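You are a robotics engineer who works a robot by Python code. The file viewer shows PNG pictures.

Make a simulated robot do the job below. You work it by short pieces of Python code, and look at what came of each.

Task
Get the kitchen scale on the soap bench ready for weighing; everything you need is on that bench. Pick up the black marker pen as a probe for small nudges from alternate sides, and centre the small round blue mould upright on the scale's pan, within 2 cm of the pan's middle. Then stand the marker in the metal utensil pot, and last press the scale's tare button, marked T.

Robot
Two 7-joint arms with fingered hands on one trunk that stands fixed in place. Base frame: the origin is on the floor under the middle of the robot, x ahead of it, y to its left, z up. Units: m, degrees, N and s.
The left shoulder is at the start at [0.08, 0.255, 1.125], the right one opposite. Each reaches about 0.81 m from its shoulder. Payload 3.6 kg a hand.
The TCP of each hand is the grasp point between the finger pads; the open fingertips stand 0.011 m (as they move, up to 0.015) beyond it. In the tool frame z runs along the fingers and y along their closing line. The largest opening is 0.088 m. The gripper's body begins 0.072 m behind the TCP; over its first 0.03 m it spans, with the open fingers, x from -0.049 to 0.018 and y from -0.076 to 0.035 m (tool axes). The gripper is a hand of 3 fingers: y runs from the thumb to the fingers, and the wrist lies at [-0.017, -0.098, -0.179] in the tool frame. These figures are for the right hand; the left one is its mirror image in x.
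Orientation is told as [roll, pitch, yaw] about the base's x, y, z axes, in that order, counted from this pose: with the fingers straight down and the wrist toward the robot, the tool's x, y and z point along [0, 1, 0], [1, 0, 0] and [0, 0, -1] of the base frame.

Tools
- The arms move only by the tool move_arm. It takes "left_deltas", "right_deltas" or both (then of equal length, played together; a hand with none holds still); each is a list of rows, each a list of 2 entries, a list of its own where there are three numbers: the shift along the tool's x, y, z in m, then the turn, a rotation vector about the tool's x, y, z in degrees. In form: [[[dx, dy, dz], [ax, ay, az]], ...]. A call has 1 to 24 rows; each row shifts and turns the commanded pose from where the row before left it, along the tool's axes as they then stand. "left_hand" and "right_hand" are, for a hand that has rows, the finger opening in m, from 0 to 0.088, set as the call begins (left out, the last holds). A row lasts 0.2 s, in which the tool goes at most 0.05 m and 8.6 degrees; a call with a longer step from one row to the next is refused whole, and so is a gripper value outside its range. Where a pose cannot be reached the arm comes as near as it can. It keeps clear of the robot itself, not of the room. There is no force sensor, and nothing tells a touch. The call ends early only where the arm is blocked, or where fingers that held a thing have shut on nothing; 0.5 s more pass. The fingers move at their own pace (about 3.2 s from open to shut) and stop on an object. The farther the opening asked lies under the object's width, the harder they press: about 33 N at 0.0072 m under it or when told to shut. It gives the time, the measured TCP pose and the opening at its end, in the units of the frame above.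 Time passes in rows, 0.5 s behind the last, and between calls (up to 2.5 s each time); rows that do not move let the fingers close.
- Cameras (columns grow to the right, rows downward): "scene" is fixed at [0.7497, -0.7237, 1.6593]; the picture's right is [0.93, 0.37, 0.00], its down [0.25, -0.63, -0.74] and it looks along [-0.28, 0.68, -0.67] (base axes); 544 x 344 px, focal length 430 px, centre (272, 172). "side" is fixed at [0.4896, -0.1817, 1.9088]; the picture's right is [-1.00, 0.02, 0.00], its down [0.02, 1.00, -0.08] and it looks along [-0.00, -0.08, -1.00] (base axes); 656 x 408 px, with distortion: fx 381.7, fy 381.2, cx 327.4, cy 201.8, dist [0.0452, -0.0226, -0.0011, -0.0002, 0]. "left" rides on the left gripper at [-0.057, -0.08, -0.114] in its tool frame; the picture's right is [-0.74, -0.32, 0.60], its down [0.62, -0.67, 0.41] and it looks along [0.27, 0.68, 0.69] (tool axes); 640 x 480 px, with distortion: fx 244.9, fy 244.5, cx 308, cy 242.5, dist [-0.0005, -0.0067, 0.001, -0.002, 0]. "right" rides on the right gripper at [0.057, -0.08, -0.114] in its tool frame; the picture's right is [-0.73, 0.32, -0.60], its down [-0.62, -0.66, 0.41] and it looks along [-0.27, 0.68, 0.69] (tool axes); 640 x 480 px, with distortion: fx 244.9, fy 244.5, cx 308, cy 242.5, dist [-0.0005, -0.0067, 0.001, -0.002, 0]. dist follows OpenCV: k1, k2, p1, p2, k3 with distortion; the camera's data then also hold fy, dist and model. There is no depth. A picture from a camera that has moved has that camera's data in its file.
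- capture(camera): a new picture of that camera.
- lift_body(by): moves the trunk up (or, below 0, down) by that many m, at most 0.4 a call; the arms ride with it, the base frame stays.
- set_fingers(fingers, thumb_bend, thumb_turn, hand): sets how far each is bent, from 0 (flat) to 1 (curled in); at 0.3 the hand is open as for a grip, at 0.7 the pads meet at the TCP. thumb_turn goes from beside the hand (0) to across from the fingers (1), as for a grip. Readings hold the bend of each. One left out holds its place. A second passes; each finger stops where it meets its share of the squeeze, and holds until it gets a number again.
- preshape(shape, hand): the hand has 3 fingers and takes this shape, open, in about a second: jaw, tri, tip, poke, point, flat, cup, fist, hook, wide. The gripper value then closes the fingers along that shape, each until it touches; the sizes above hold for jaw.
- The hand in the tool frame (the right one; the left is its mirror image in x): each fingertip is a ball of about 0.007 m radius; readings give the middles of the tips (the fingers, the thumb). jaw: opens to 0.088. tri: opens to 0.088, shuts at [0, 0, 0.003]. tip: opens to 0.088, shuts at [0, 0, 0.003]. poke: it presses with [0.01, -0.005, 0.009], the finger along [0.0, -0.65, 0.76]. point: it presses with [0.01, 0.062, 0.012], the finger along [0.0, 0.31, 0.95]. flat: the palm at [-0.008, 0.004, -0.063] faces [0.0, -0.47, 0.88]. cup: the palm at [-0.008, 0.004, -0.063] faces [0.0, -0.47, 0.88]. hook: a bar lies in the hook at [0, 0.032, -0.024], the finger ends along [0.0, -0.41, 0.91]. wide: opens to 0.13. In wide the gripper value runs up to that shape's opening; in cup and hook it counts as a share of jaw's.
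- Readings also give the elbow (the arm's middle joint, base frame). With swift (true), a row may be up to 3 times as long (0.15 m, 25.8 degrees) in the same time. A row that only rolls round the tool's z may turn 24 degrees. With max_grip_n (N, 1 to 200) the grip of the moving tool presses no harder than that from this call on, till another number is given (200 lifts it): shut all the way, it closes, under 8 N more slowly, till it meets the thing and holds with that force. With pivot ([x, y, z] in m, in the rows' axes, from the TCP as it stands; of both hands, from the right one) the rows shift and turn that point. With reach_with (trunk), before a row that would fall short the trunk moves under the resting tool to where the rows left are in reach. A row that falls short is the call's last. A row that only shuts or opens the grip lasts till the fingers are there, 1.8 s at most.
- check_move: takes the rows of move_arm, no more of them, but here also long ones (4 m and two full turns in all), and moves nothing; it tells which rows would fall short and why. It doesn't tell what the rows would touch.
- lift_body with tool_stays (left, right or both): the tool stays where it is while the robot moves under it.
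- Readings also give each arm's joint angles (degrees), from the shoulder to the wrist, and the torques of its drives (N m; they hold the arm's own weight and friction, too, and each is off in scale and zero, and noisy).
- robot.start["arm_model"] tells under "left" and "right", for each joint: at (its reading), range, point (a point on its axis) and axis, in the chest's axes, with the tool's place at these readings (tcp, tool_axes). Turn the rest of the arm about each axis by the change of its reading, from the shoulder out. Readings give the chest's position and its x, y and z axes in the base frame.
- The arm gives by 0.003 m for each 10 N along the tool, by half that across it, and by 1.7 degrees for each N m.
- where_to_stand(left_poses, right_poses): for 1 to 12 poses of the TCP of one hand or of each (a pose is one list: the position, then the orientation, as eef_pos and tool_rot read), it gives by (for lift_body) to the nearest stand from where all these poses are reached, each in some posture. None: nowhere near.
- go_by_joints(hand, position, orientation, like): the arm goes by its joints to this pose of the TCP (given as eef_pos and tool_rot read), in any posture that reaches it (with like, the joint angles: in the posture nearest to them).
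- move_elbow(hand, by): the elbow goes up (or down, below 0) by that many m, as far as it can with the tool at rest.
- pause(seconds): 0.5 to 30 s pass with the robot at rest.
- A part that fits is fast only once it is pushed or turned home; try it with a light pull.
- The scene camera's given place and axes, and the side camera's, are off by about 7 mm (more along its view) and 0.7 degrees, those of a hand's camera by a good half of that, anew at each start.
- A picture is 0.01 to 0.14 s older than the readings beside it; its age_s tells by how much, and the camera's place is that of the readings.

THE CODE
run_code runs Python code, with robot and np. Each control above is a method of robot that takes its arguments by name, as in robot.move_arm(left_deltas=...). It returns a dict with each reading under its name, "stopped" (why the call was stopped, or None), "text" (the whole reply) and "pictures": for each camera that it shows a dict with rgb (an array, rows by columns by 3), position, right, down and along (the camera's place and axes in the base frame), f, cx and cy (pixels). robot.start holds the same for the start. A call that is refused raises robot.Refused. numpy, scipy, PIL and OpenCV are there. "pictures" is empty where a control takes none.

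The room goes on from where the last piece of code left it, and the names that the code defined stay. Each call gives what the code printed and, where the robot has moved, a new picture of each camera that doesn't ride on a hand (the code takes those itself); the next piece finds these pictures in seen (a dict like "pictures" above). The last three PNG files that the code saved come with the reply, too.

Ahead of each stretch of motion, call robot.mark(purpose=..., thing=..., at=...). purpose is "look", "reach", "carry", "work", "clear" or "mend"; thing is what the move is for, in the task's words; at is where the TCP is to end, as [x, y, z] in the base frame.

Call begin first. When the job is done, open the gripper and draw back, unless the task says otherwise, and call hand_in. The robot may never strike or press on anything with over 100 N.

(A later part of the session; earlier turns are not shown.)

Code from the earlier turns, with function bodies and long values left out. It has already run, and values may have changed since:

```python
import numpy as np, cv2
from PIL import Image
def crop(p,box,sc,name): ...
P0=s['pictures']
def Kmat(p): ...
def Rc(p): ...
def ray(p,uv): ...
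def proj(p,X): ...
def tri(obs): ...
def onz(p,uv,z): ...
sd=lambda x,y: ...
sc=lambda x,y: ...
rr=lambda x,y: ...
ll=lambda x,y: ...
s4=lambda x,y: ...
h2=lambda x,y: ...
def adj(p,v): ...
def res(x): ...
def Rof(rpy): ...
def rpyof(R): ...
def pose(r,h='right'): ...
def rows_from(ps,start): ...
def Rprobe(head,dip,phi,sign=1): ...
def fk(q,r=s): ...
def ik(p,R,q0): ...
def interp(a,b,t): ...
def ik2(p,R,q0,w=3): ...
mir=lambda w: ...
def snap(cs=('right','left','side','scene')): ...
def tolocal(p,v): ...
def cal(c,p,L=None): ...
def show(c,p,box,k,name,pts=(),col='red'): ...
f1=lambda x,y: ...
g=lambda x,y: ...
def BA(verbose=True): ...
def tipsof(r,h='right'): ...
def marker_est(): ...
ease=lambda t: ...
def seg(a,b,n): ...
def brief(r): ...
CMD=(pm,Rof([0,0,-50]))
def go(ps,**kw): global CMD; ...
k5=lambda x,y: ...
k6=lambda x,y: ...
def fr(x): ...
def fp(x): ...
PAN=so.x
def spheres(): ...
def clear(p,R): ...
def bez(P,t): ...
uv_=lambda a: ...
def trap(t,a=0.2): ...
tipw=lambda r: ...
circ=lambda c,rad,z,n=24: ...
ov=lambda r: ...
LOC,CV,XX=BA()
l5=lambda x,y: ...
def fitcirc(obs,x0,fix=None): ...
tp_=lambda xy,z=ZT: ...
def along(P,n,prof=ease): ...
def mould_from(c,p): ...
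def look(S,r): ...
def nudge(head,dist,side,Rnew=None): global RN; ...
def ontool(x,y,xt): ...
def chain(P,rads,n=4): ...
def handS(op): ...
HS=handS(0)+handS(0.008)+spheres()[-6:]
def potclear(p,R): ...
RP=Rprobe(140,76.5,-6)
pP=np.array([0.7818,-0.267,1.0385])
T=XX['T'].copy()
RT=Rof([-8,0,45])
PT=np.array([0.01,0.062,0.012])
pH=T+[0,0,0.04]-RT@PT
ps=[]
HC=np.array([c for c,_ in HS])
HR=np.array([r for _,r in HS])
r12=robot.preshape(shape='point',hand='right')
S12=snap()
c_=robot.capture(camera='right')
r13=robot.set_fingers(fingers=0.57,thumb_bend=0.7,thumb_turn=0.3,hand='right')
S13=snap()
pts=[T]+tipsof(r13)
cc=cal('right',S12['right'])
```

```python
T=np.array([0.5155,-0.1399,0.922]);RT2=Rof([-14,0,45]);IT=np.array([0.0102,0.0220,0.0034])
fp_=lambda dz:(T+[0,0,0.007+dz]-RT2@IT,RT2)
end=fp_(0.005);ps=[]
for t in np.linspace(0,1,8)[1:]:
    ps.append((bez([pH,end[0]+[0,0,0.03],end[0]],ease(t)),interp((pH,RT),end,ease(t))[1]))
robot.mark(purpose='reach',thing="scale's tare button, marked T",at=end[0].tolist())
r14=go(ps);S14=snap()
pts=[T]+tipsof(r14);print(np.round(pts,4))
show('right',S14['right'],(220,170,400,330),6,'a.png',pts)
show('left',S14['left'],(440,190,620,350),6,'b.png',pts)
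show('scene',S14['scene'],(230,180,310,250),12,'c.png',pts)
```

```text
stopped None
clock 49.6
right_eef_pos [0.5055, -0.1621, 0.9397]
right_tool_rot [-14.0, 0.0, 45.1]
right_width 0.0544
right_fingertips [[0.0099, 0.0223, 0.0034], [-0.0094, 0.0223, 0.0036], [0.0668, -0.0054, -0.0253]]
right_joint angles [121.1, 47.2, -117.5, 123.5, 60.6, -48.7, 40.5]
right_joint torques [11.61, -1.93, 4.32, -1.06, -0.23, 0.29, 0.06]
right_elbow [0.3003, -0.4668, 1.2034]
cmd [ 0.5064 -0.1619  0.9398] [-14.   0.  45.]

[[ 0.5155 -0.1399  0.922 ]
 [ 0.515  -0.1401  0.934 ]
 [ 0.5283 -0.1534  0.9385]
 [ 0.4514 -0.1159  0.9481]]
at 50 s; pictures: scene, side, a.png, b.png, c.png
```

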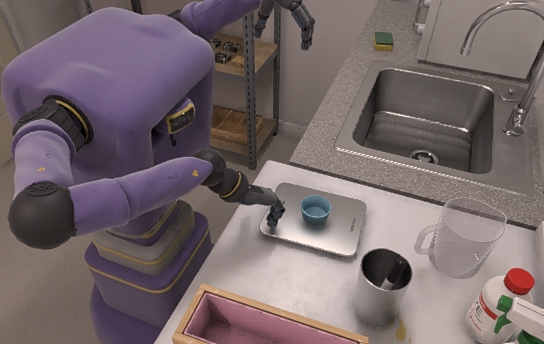

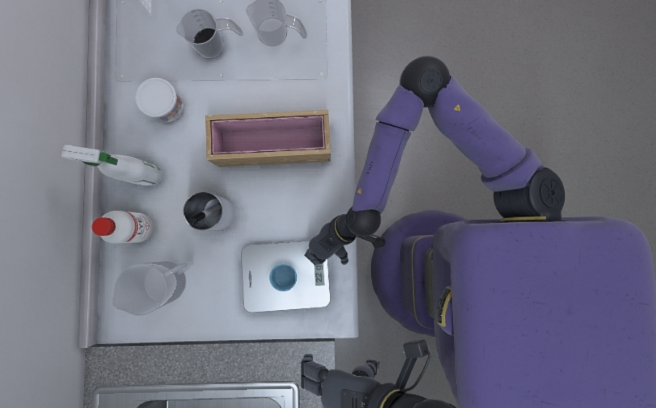

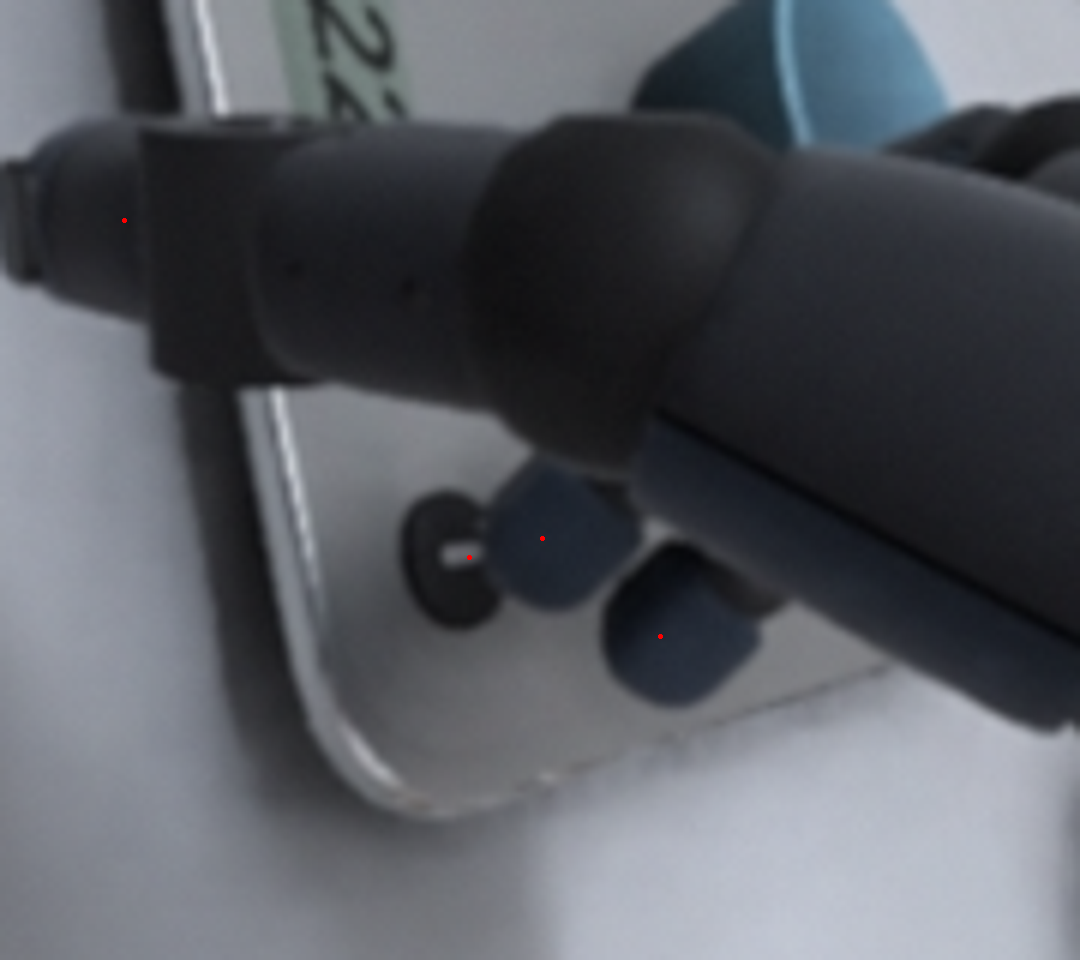

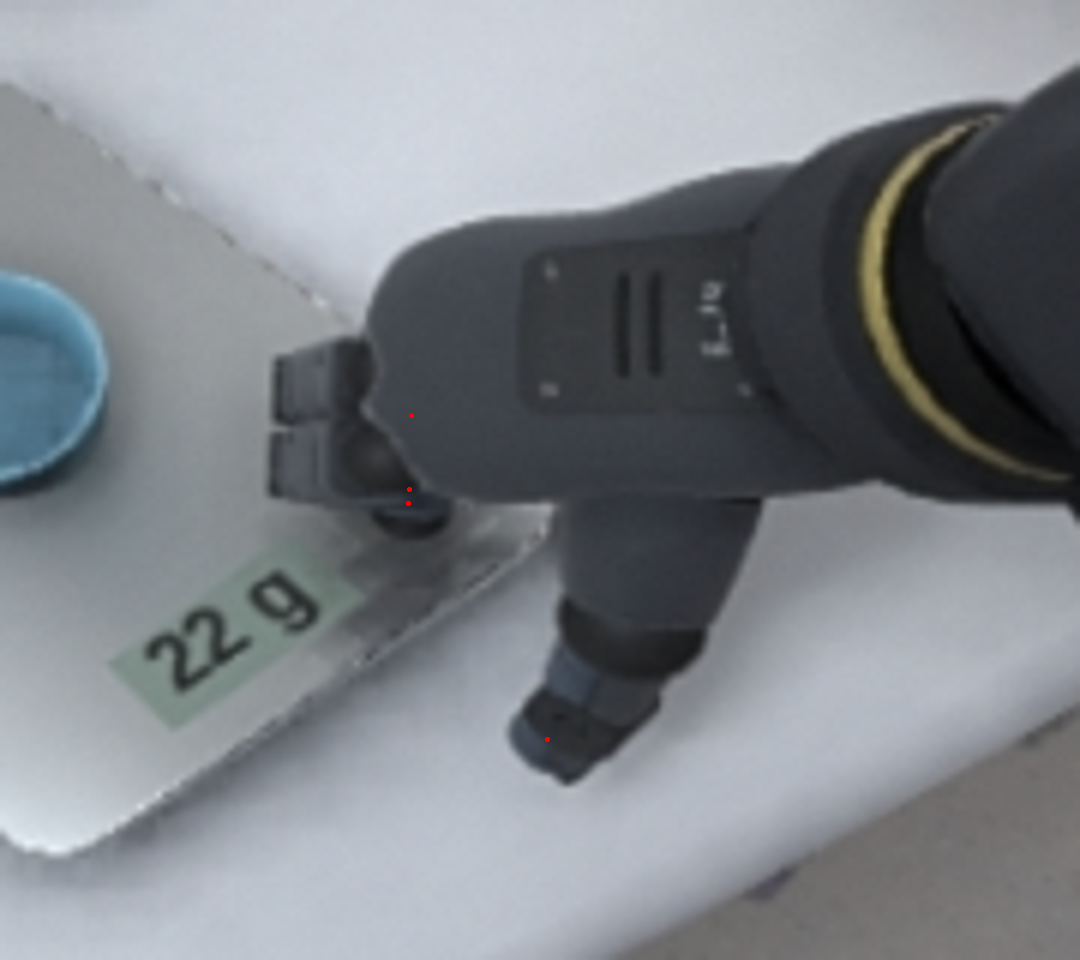

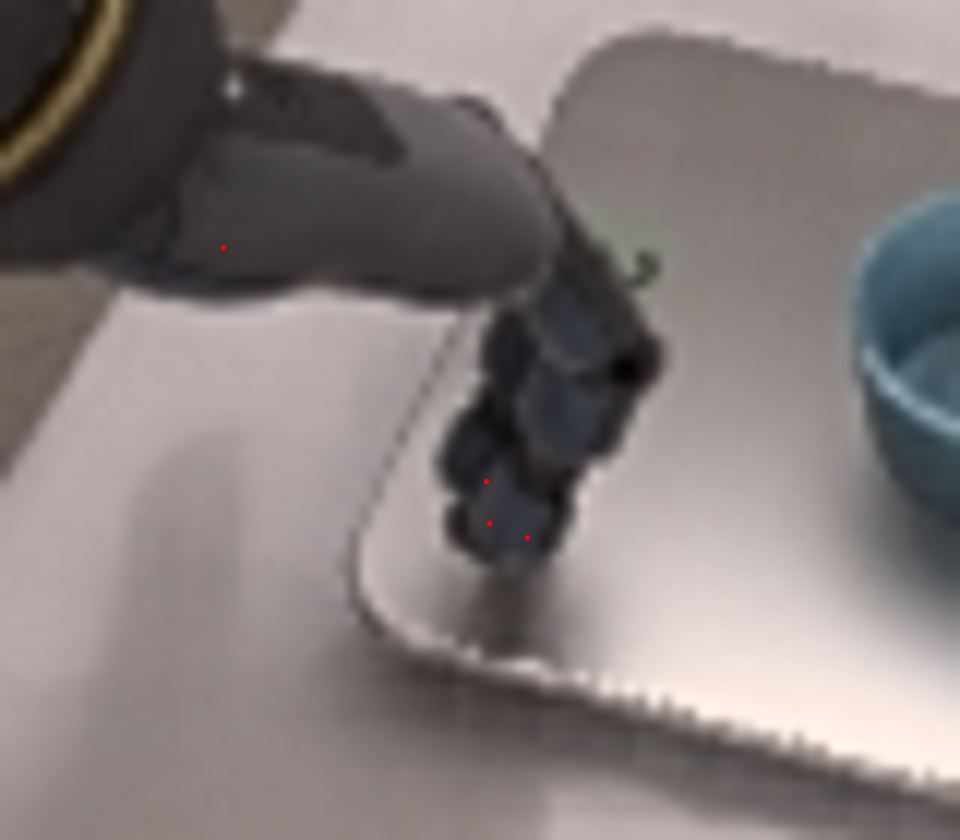

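```python
end=fp_(-0.003)
robot.mark(purpose='work',thing="scale's tare button, marked T",at=end[0].tolist())
r15=go(seg(CMD,end,4));S15=snap()
pts=[T]+tipsof(r15);print(np.round(pts,4))
show('right',S15['right'],(220,170,400,330),6,'a.png',pts)
show('left',S15['left'],(440,190,620,350),6,'b.png',pts)
```

```text
stopped None
clock 50.9
right_eef_pos [0.5055, -0.1614, 0.9325]
right_tool_rot [-13.9, -0.3, 45.0]
right_width 0.0576
right_fingertips [[0.0099, 0.0223, 0.0034], [-0.0094, 0.0223, 0.0036], [0.0687, -0.0093, -0.0241]]
right_joint angles [119.9, 47.0, -117.5, 123.4, 58.8, -48.4, 41.4]
right_joint torques [9.63, -1.83, 3.52, -0.31, -0.08, 0.28, 0.1]
right_elbow [0.3004, -0.4654, 1.1958]
cmd [ 0.5064 -0.1619  0.9318] [-14.   0.  45.]

[[ 0.5155 -0.1399  0.922 ]
 [ 0.5151 -0.1394  0.9269]
 [ 0.5283 -0.1527  0.9314]
 [ 0.4476 -0.1168  0.9393]]
at 51 s; pictures: scene, side, a.png, b.png
```

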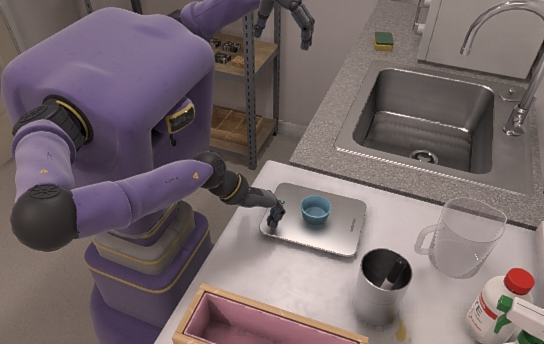

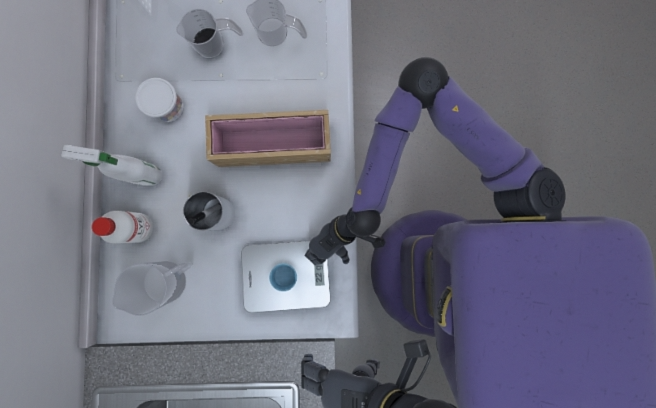

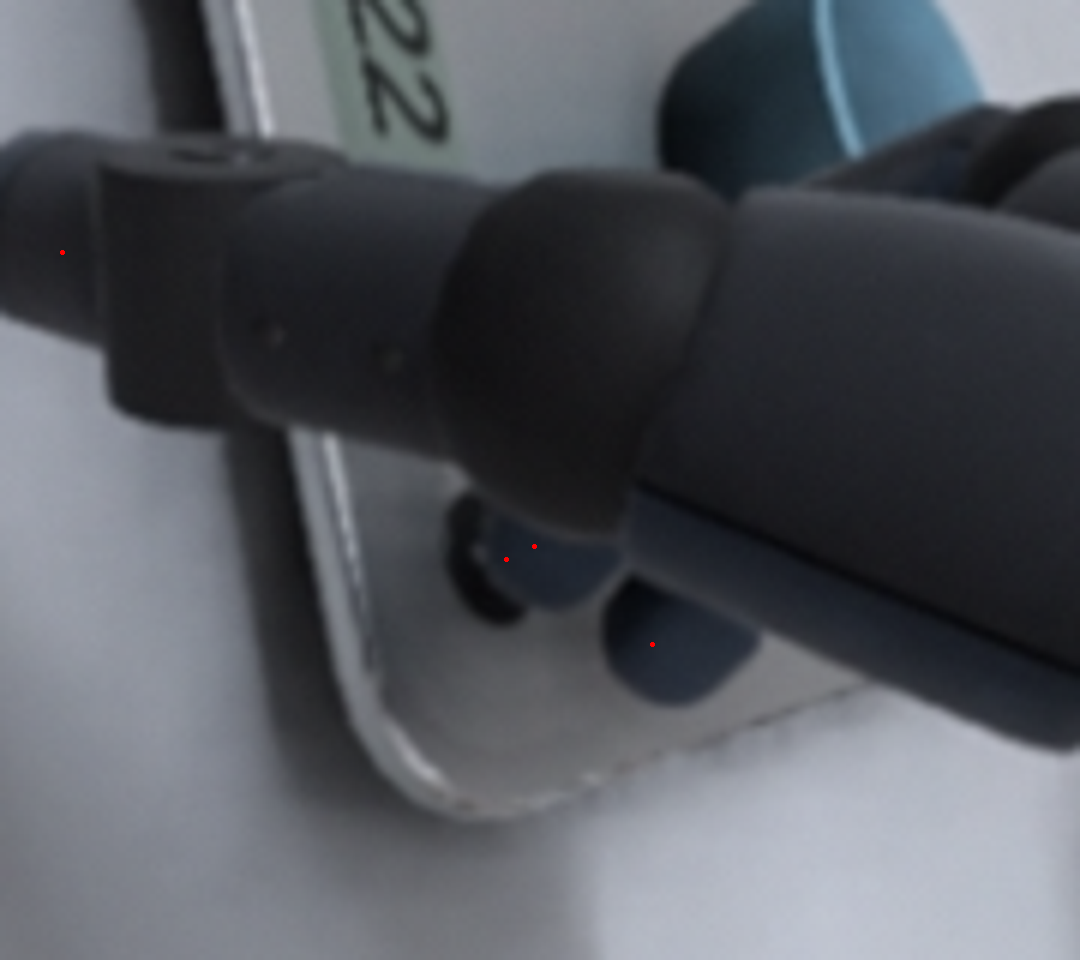

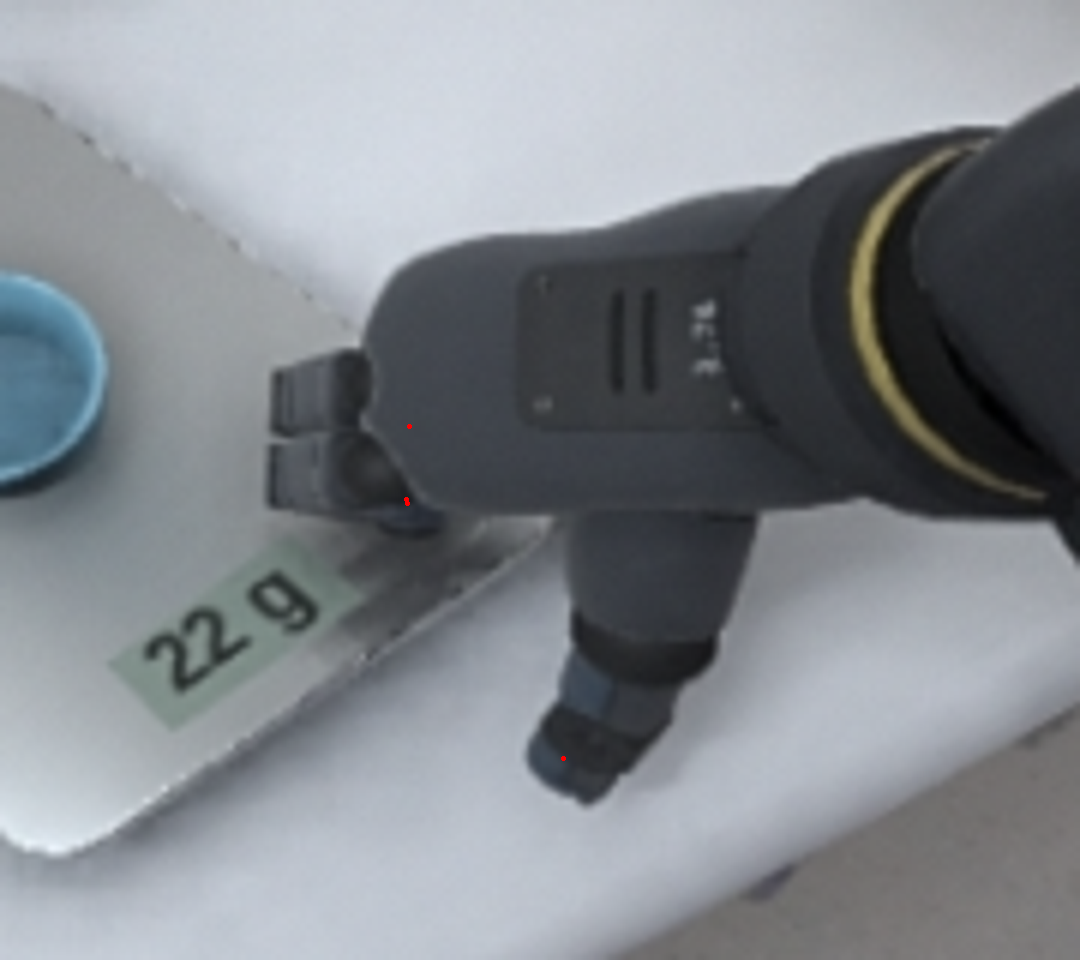

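```python
def force(ra,rb):
    q=np.array(rb['right_joint angles']);f=lambda q:(lambda a:a[0]+a[1]@IT)(fk(q,rb))
    J=np.array([(f(q+np.eye(7)[i]*0.01)-f(q))/np.radians(0.01) for i in range(7)])
    return np.linalg.lstsq(J,np.array(rb['right_joint torques'])-ra['right_joint torques'],rcond=None)[0].round(1)
print(force(r14,r15))
deep=fp_(-0.0042);up=fp_(0.012)
robot.mark(purpose='work',thing="scale's tare button, marked T",at=up[0].tolist())
r16=go([deep,deep,deep]+seg(deep,up,4));S16=snap()
show('right',S16['right'],(200,130,400,330),5,'a.png')
show('left',S16['left'],(400,190,620,350),5,'b.png')
```

```text
[-1.1  0.2 -3. ]
stopped None
clock 52.8
right_eef_pos [0.5047, -0.1608, 0.9466]
right_tool_rot [-13.8, -0.1, 45.1]
right_width 0.0576
right_fingertips [[0.01, 0.0228, 0.0036], [-0.0097, 0.0234, 0.0034], [0.0694, -0.0072, -0.0238]]
right_joint angles [121.6, 47.2, -116.7, 123.4, 61.9, -49.2, 39.7]
right_joint torques [11.58, -2.1, 4.33, -1.38, -0.32, 0.31, 0.1]
right_elbow [0.2977, -0.4664, 1.2025]
cmd [ 0.5064 -0.1619  0.9468] [-14.   0.  45.]
at 53 s; pictures: scene, side, a.png, b.png
```

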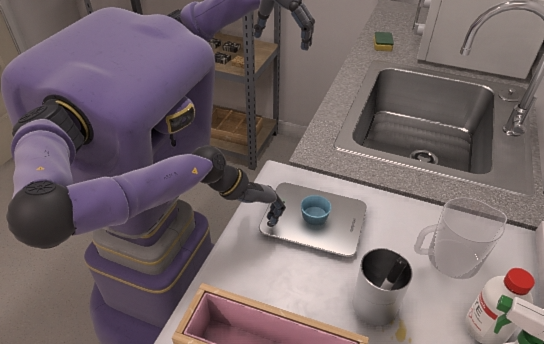

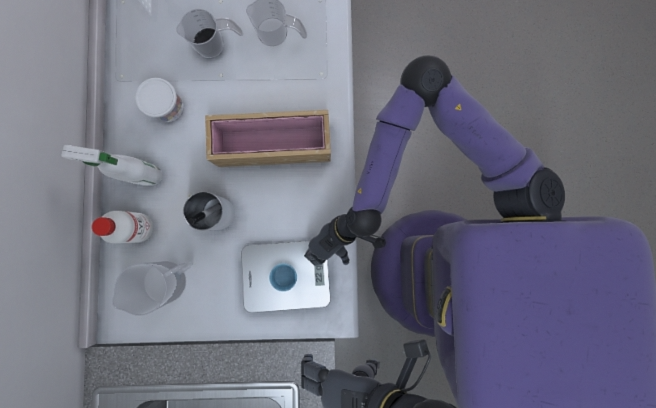

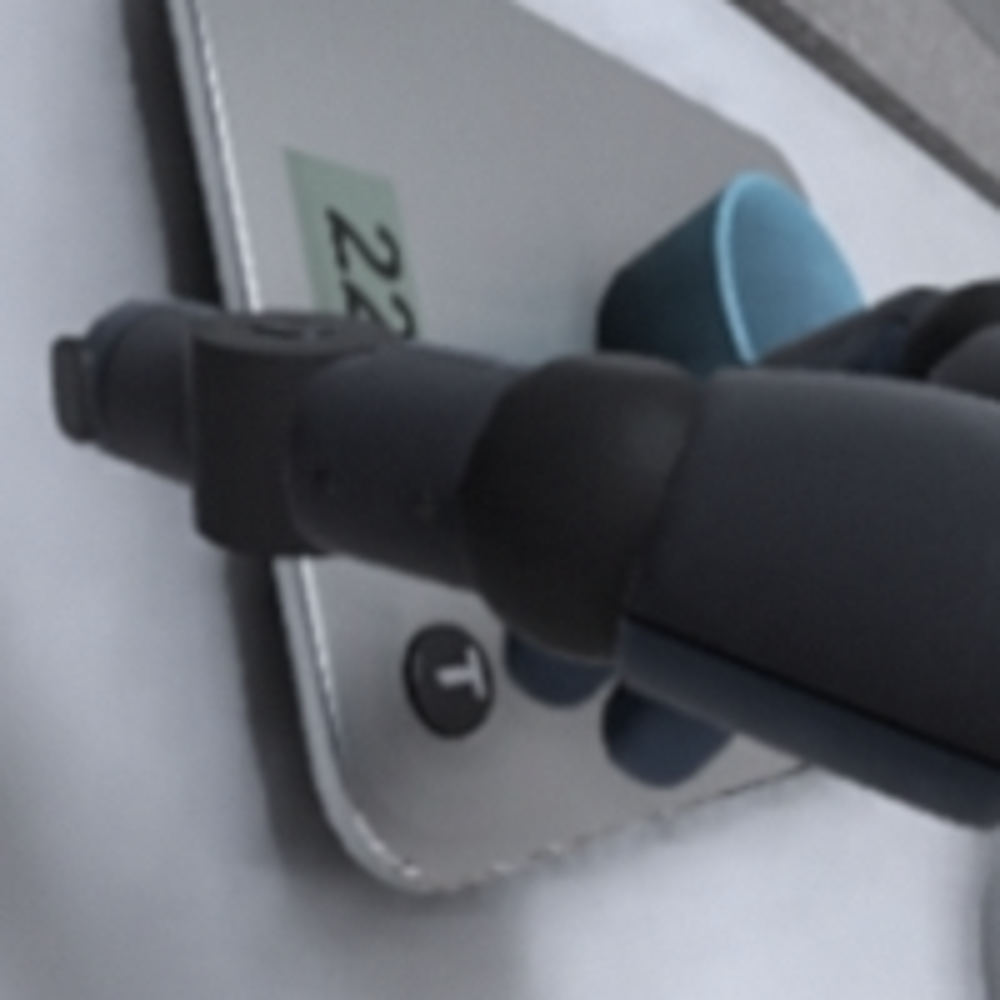

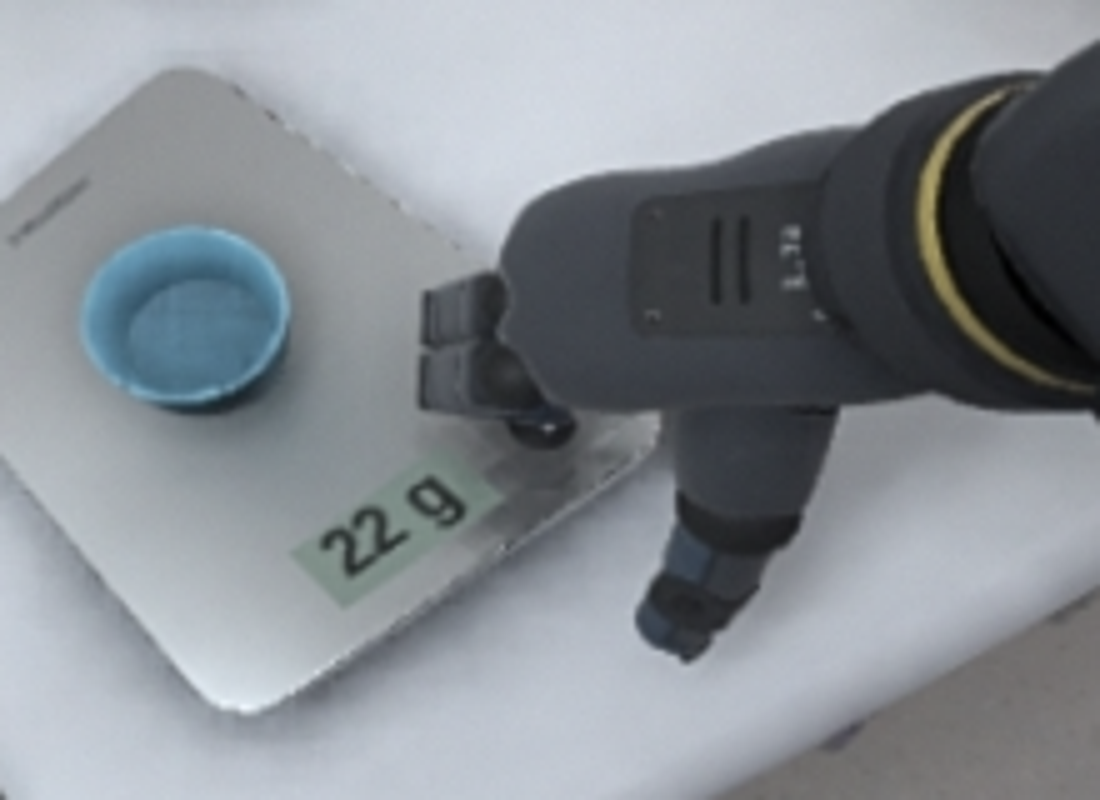

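```python
r17=robot.pause(seconds=1.5);S17=snap()
show('left',S17['left'],(400,190,620,350),5,'b.png')
ims=[Image.fromarray(np.clip(S['right']['rgb'].astype(float)**0.7*7,0,255).astype('uint8')).crop((265,230,345,310)).resize((560,560),Image.BICUBIC) for S in(S14,S15,S17)]
im=Image.new('RGB',(1680,560))
for i,x in enumerate(ims): im.paste(x,(560*i,0))
im.save('a.png')
```

```text
at 54 s; pictures: scene, side, b.png, a.png
```

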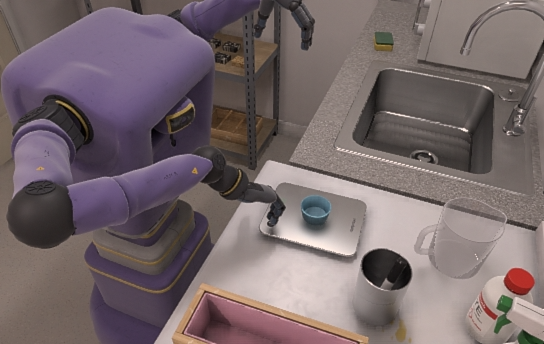

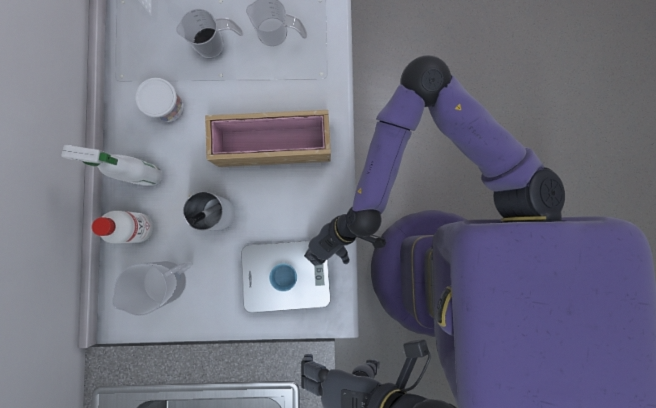

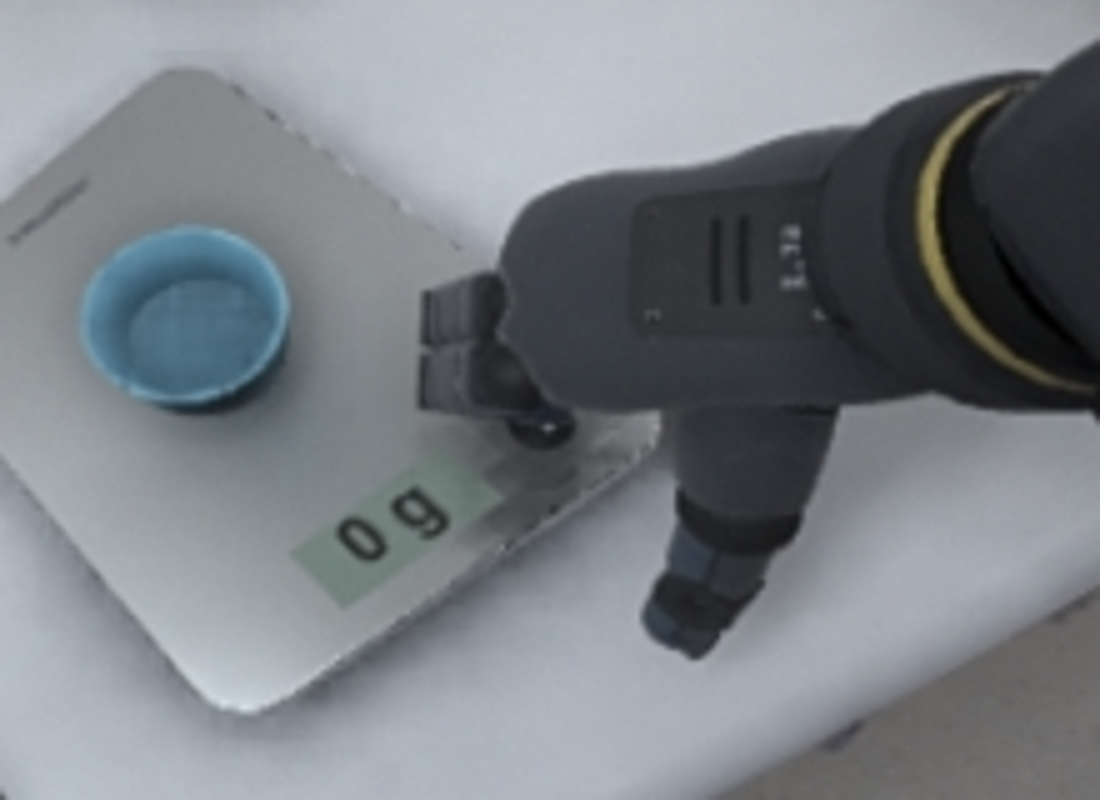

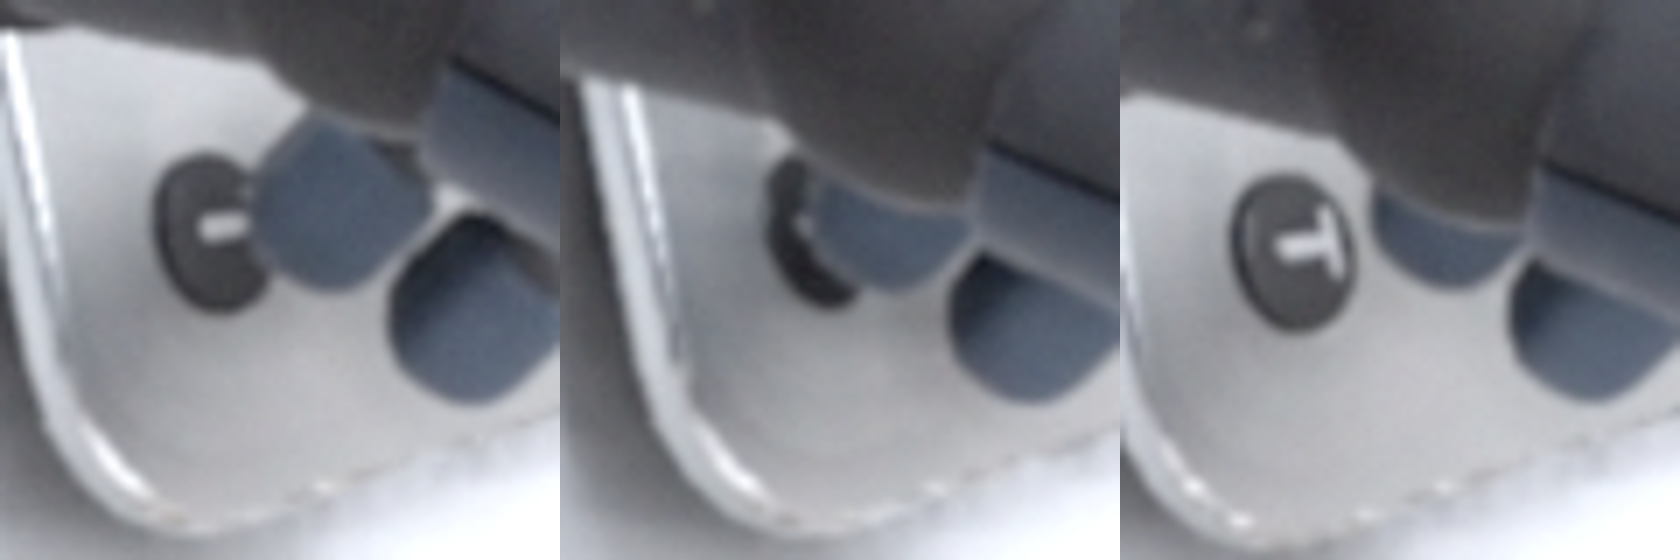

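```python
a=CMD[0].copy();pE=np.array([0.45,-0.25,1.13]);RE=Rof([-8,0,30])
ps=[(bez([a,a+[-0.005,-0.005,0.1],pE],ease(t)),interp((a,RT2),(pE,RE),ease(t))[1]) for t in np.linspace(0,1,13)[1:]]
robot.mark(purpose='clear',thing='kitchen scale',at=pE.tolist())
r18=go(ps,right_hand=0.088);print(r18['right_shape'],r18['right_bend']);S18=snap()
print([mould_from(c,S18[c]) for c in('left','side')],PAN[:2])
show('left',S18['left'],(360,60,620,350),4,'a.png')
im=Image.new('RGB',(1280,1440))
for i,S in enumerate((P0,S18)): im.paste(Image.fromarray(S['side']['rgb']).crop((50,0,370,360)).resize((640,720),Image.BICUBIC),(640*i,0))
df=np.abs(S18['side']['rgb'].astype(float)*P0['side']['rgb'][:,:340].mean()/S18['side']['rgb'][:,:340].mean()-P0['side']['rgb'])*3
im.paste(Image.fromarray(df.clip(0,255).astype('uint8')).crop((50,0,370,360)).resize((640,720),Image.BICUBIC),(0,720))
im.paste(Image.fromarray(S18['scene']['rgb']).crop((255,150,425,341)).resize((640,720),Image.BICUBIC),(640,720));im.save('b.png')
```

```text
stopped None
clock 57.2
right_eef_pos [0.4482, -0.2513, 1.1281]
right_tool_rot [-8.0, -0.1, 30.1]
right_width 0.0828
right_fingertips [[0.0104, 0.0026, 0.0001], [-0.0097, 0.0028, 0.0004], [0.022, 0.0149, -0.0173]]
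right_joint angles [146.6, 63.9, -106.0, 123.9, 97.2, -72.2, 29.0]
right_joint torques [8.25, -5.96, 3.86, -3.05, -0.27, 0.42, 0.11]
right_elbow [0.1951, -0.5221, 1.2383]
cmd [ 0.45 -0.25  1.13] [-8.  0. 30.]

point [0.73, 0.93, 0.58]
[(array([ 0.597 , -0.0818]), np.int32(1140)), (array([ 0.6008, -0.0805]), np.int32(575))] [ 0.59660559 -0.0814562 ]
at 57 s; pictures: scene, side, a.png, b.png
```

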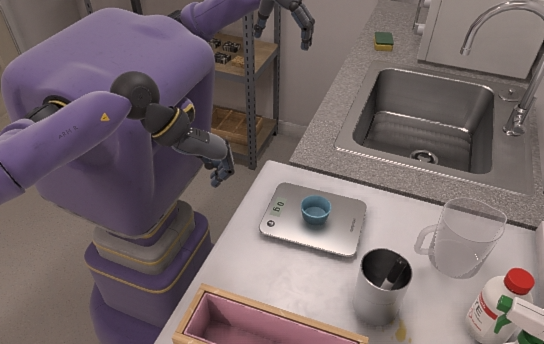

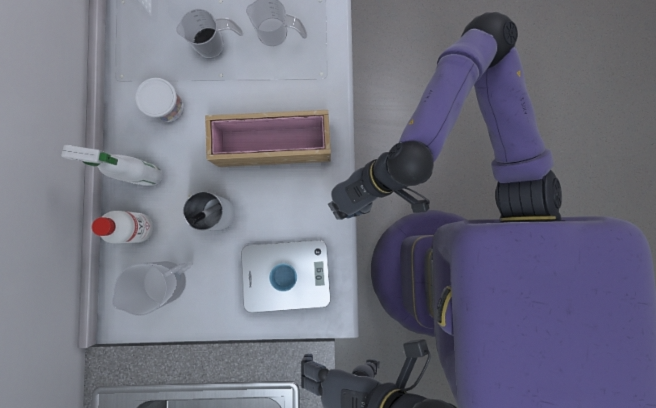

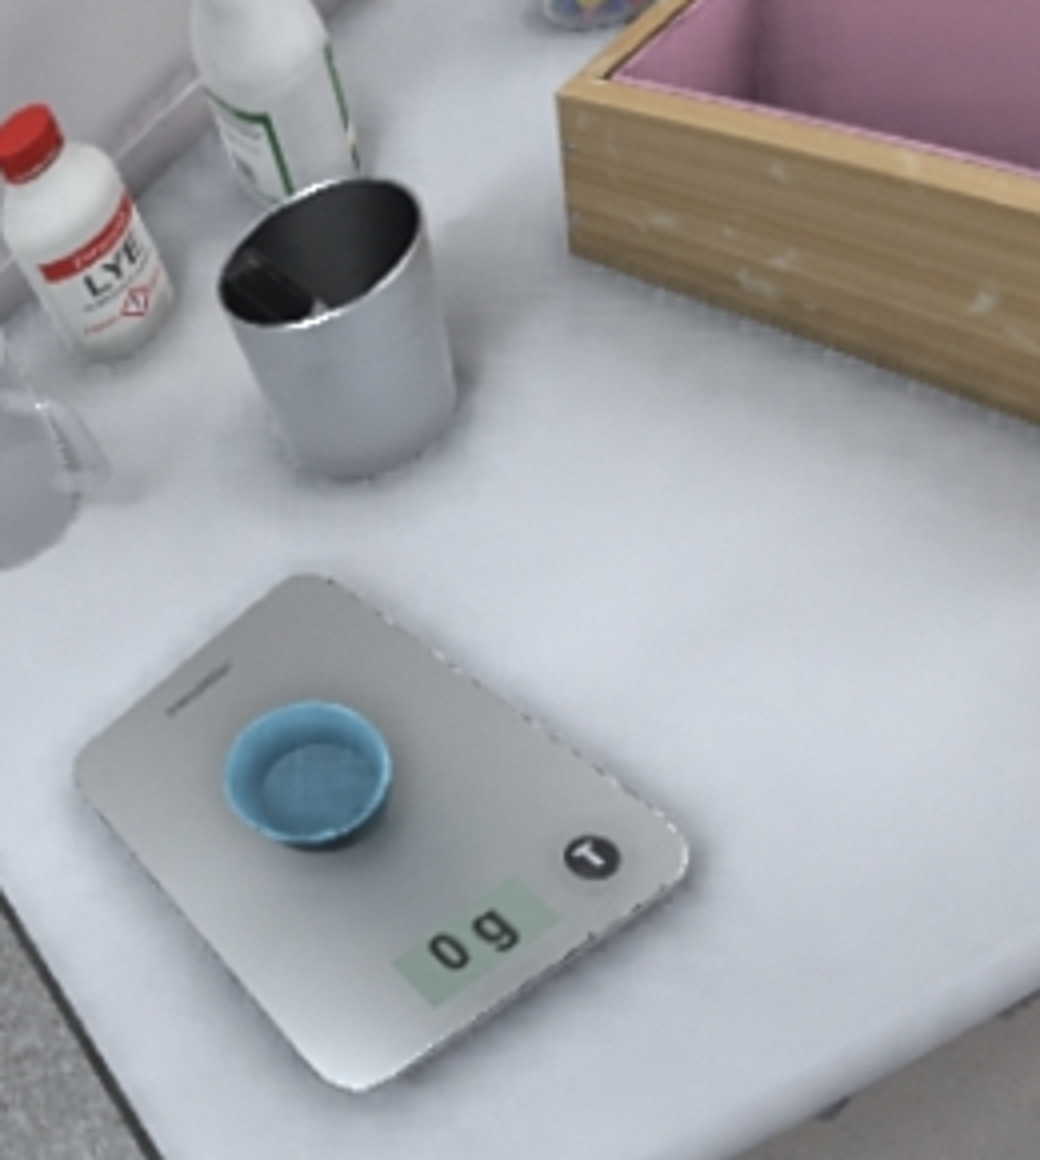

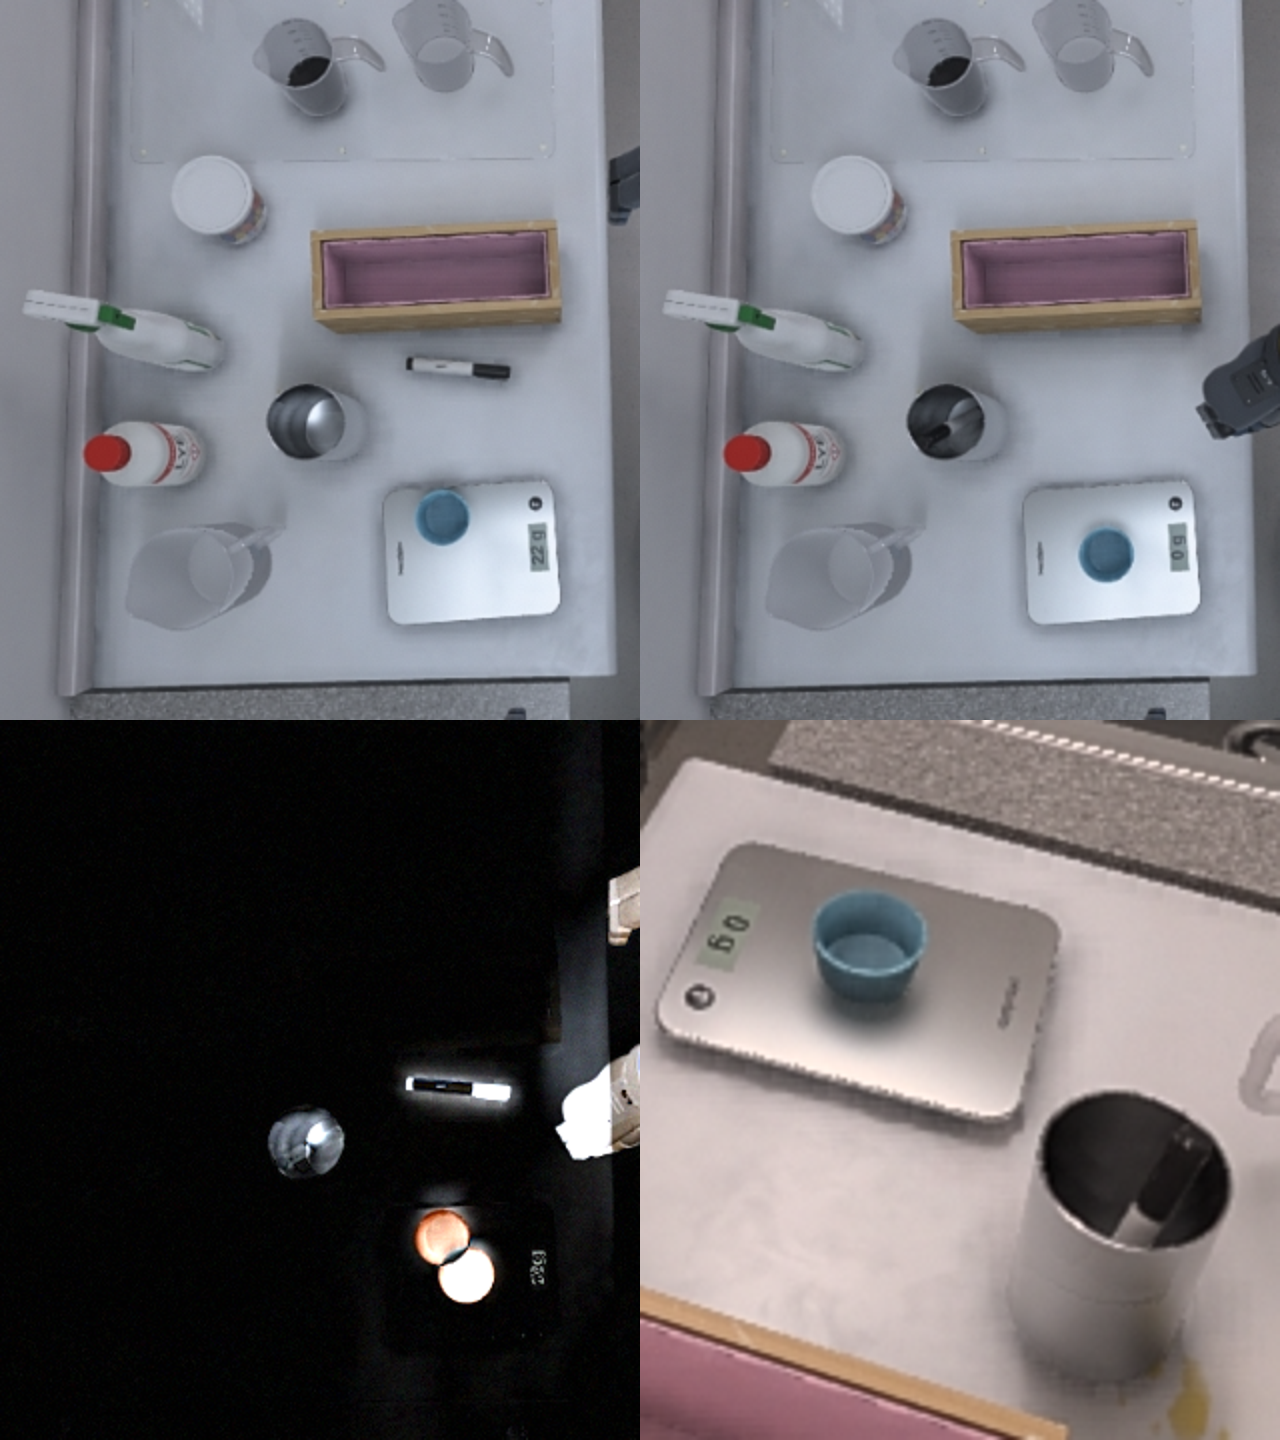

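```python
robot.mark(purpose='clear',thing='kitchen scale',at=pE.tolist())
r19=robot.preshape(shape='jaw',hand='right');brief(r19);print(r19['right_shape'],r19['right_bend'])
S19=snap(('left',));show('left',S19['left'],(360,60,620,350),3,'a.png')
```

```text
stopped None
clock 58.1
right_eef_pos [0.4482, -0.2511, 1.128]
right_tool_rot [-8.0, -0.1, 30.2]
right_width 0.0859
right_fingertips [[0.0101, 0.0502, 0.0043], [-0.0104, 0.0492, 0.0039], [0.0042, -0.0509, 0.0027]]
right_joint angles [146.6, 63.8, -106.0, 123.9, 97.2, -72.2, 29.0]
right_joint torques [8.05, -5.57, 3.81, -3.18, -0.26, 0.37, 0.08]
right_elbow [0.1983, -0.524, 1.2389]
jaw [0.31, 0.33, 0.92]
at 58 s; pictures: scene, side, a.png
```

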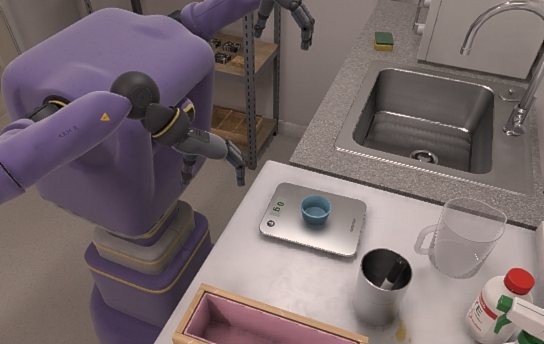

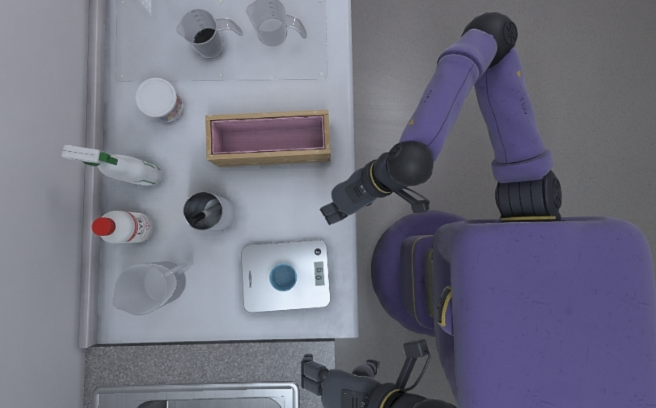

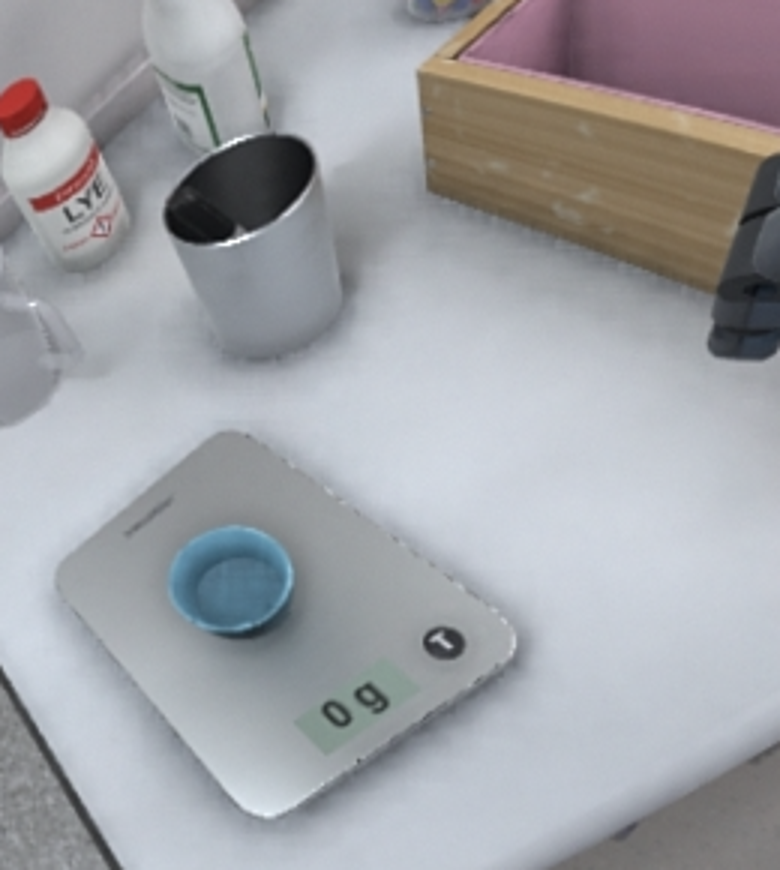

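Request:
hand_in()

```text
Handed in.
```

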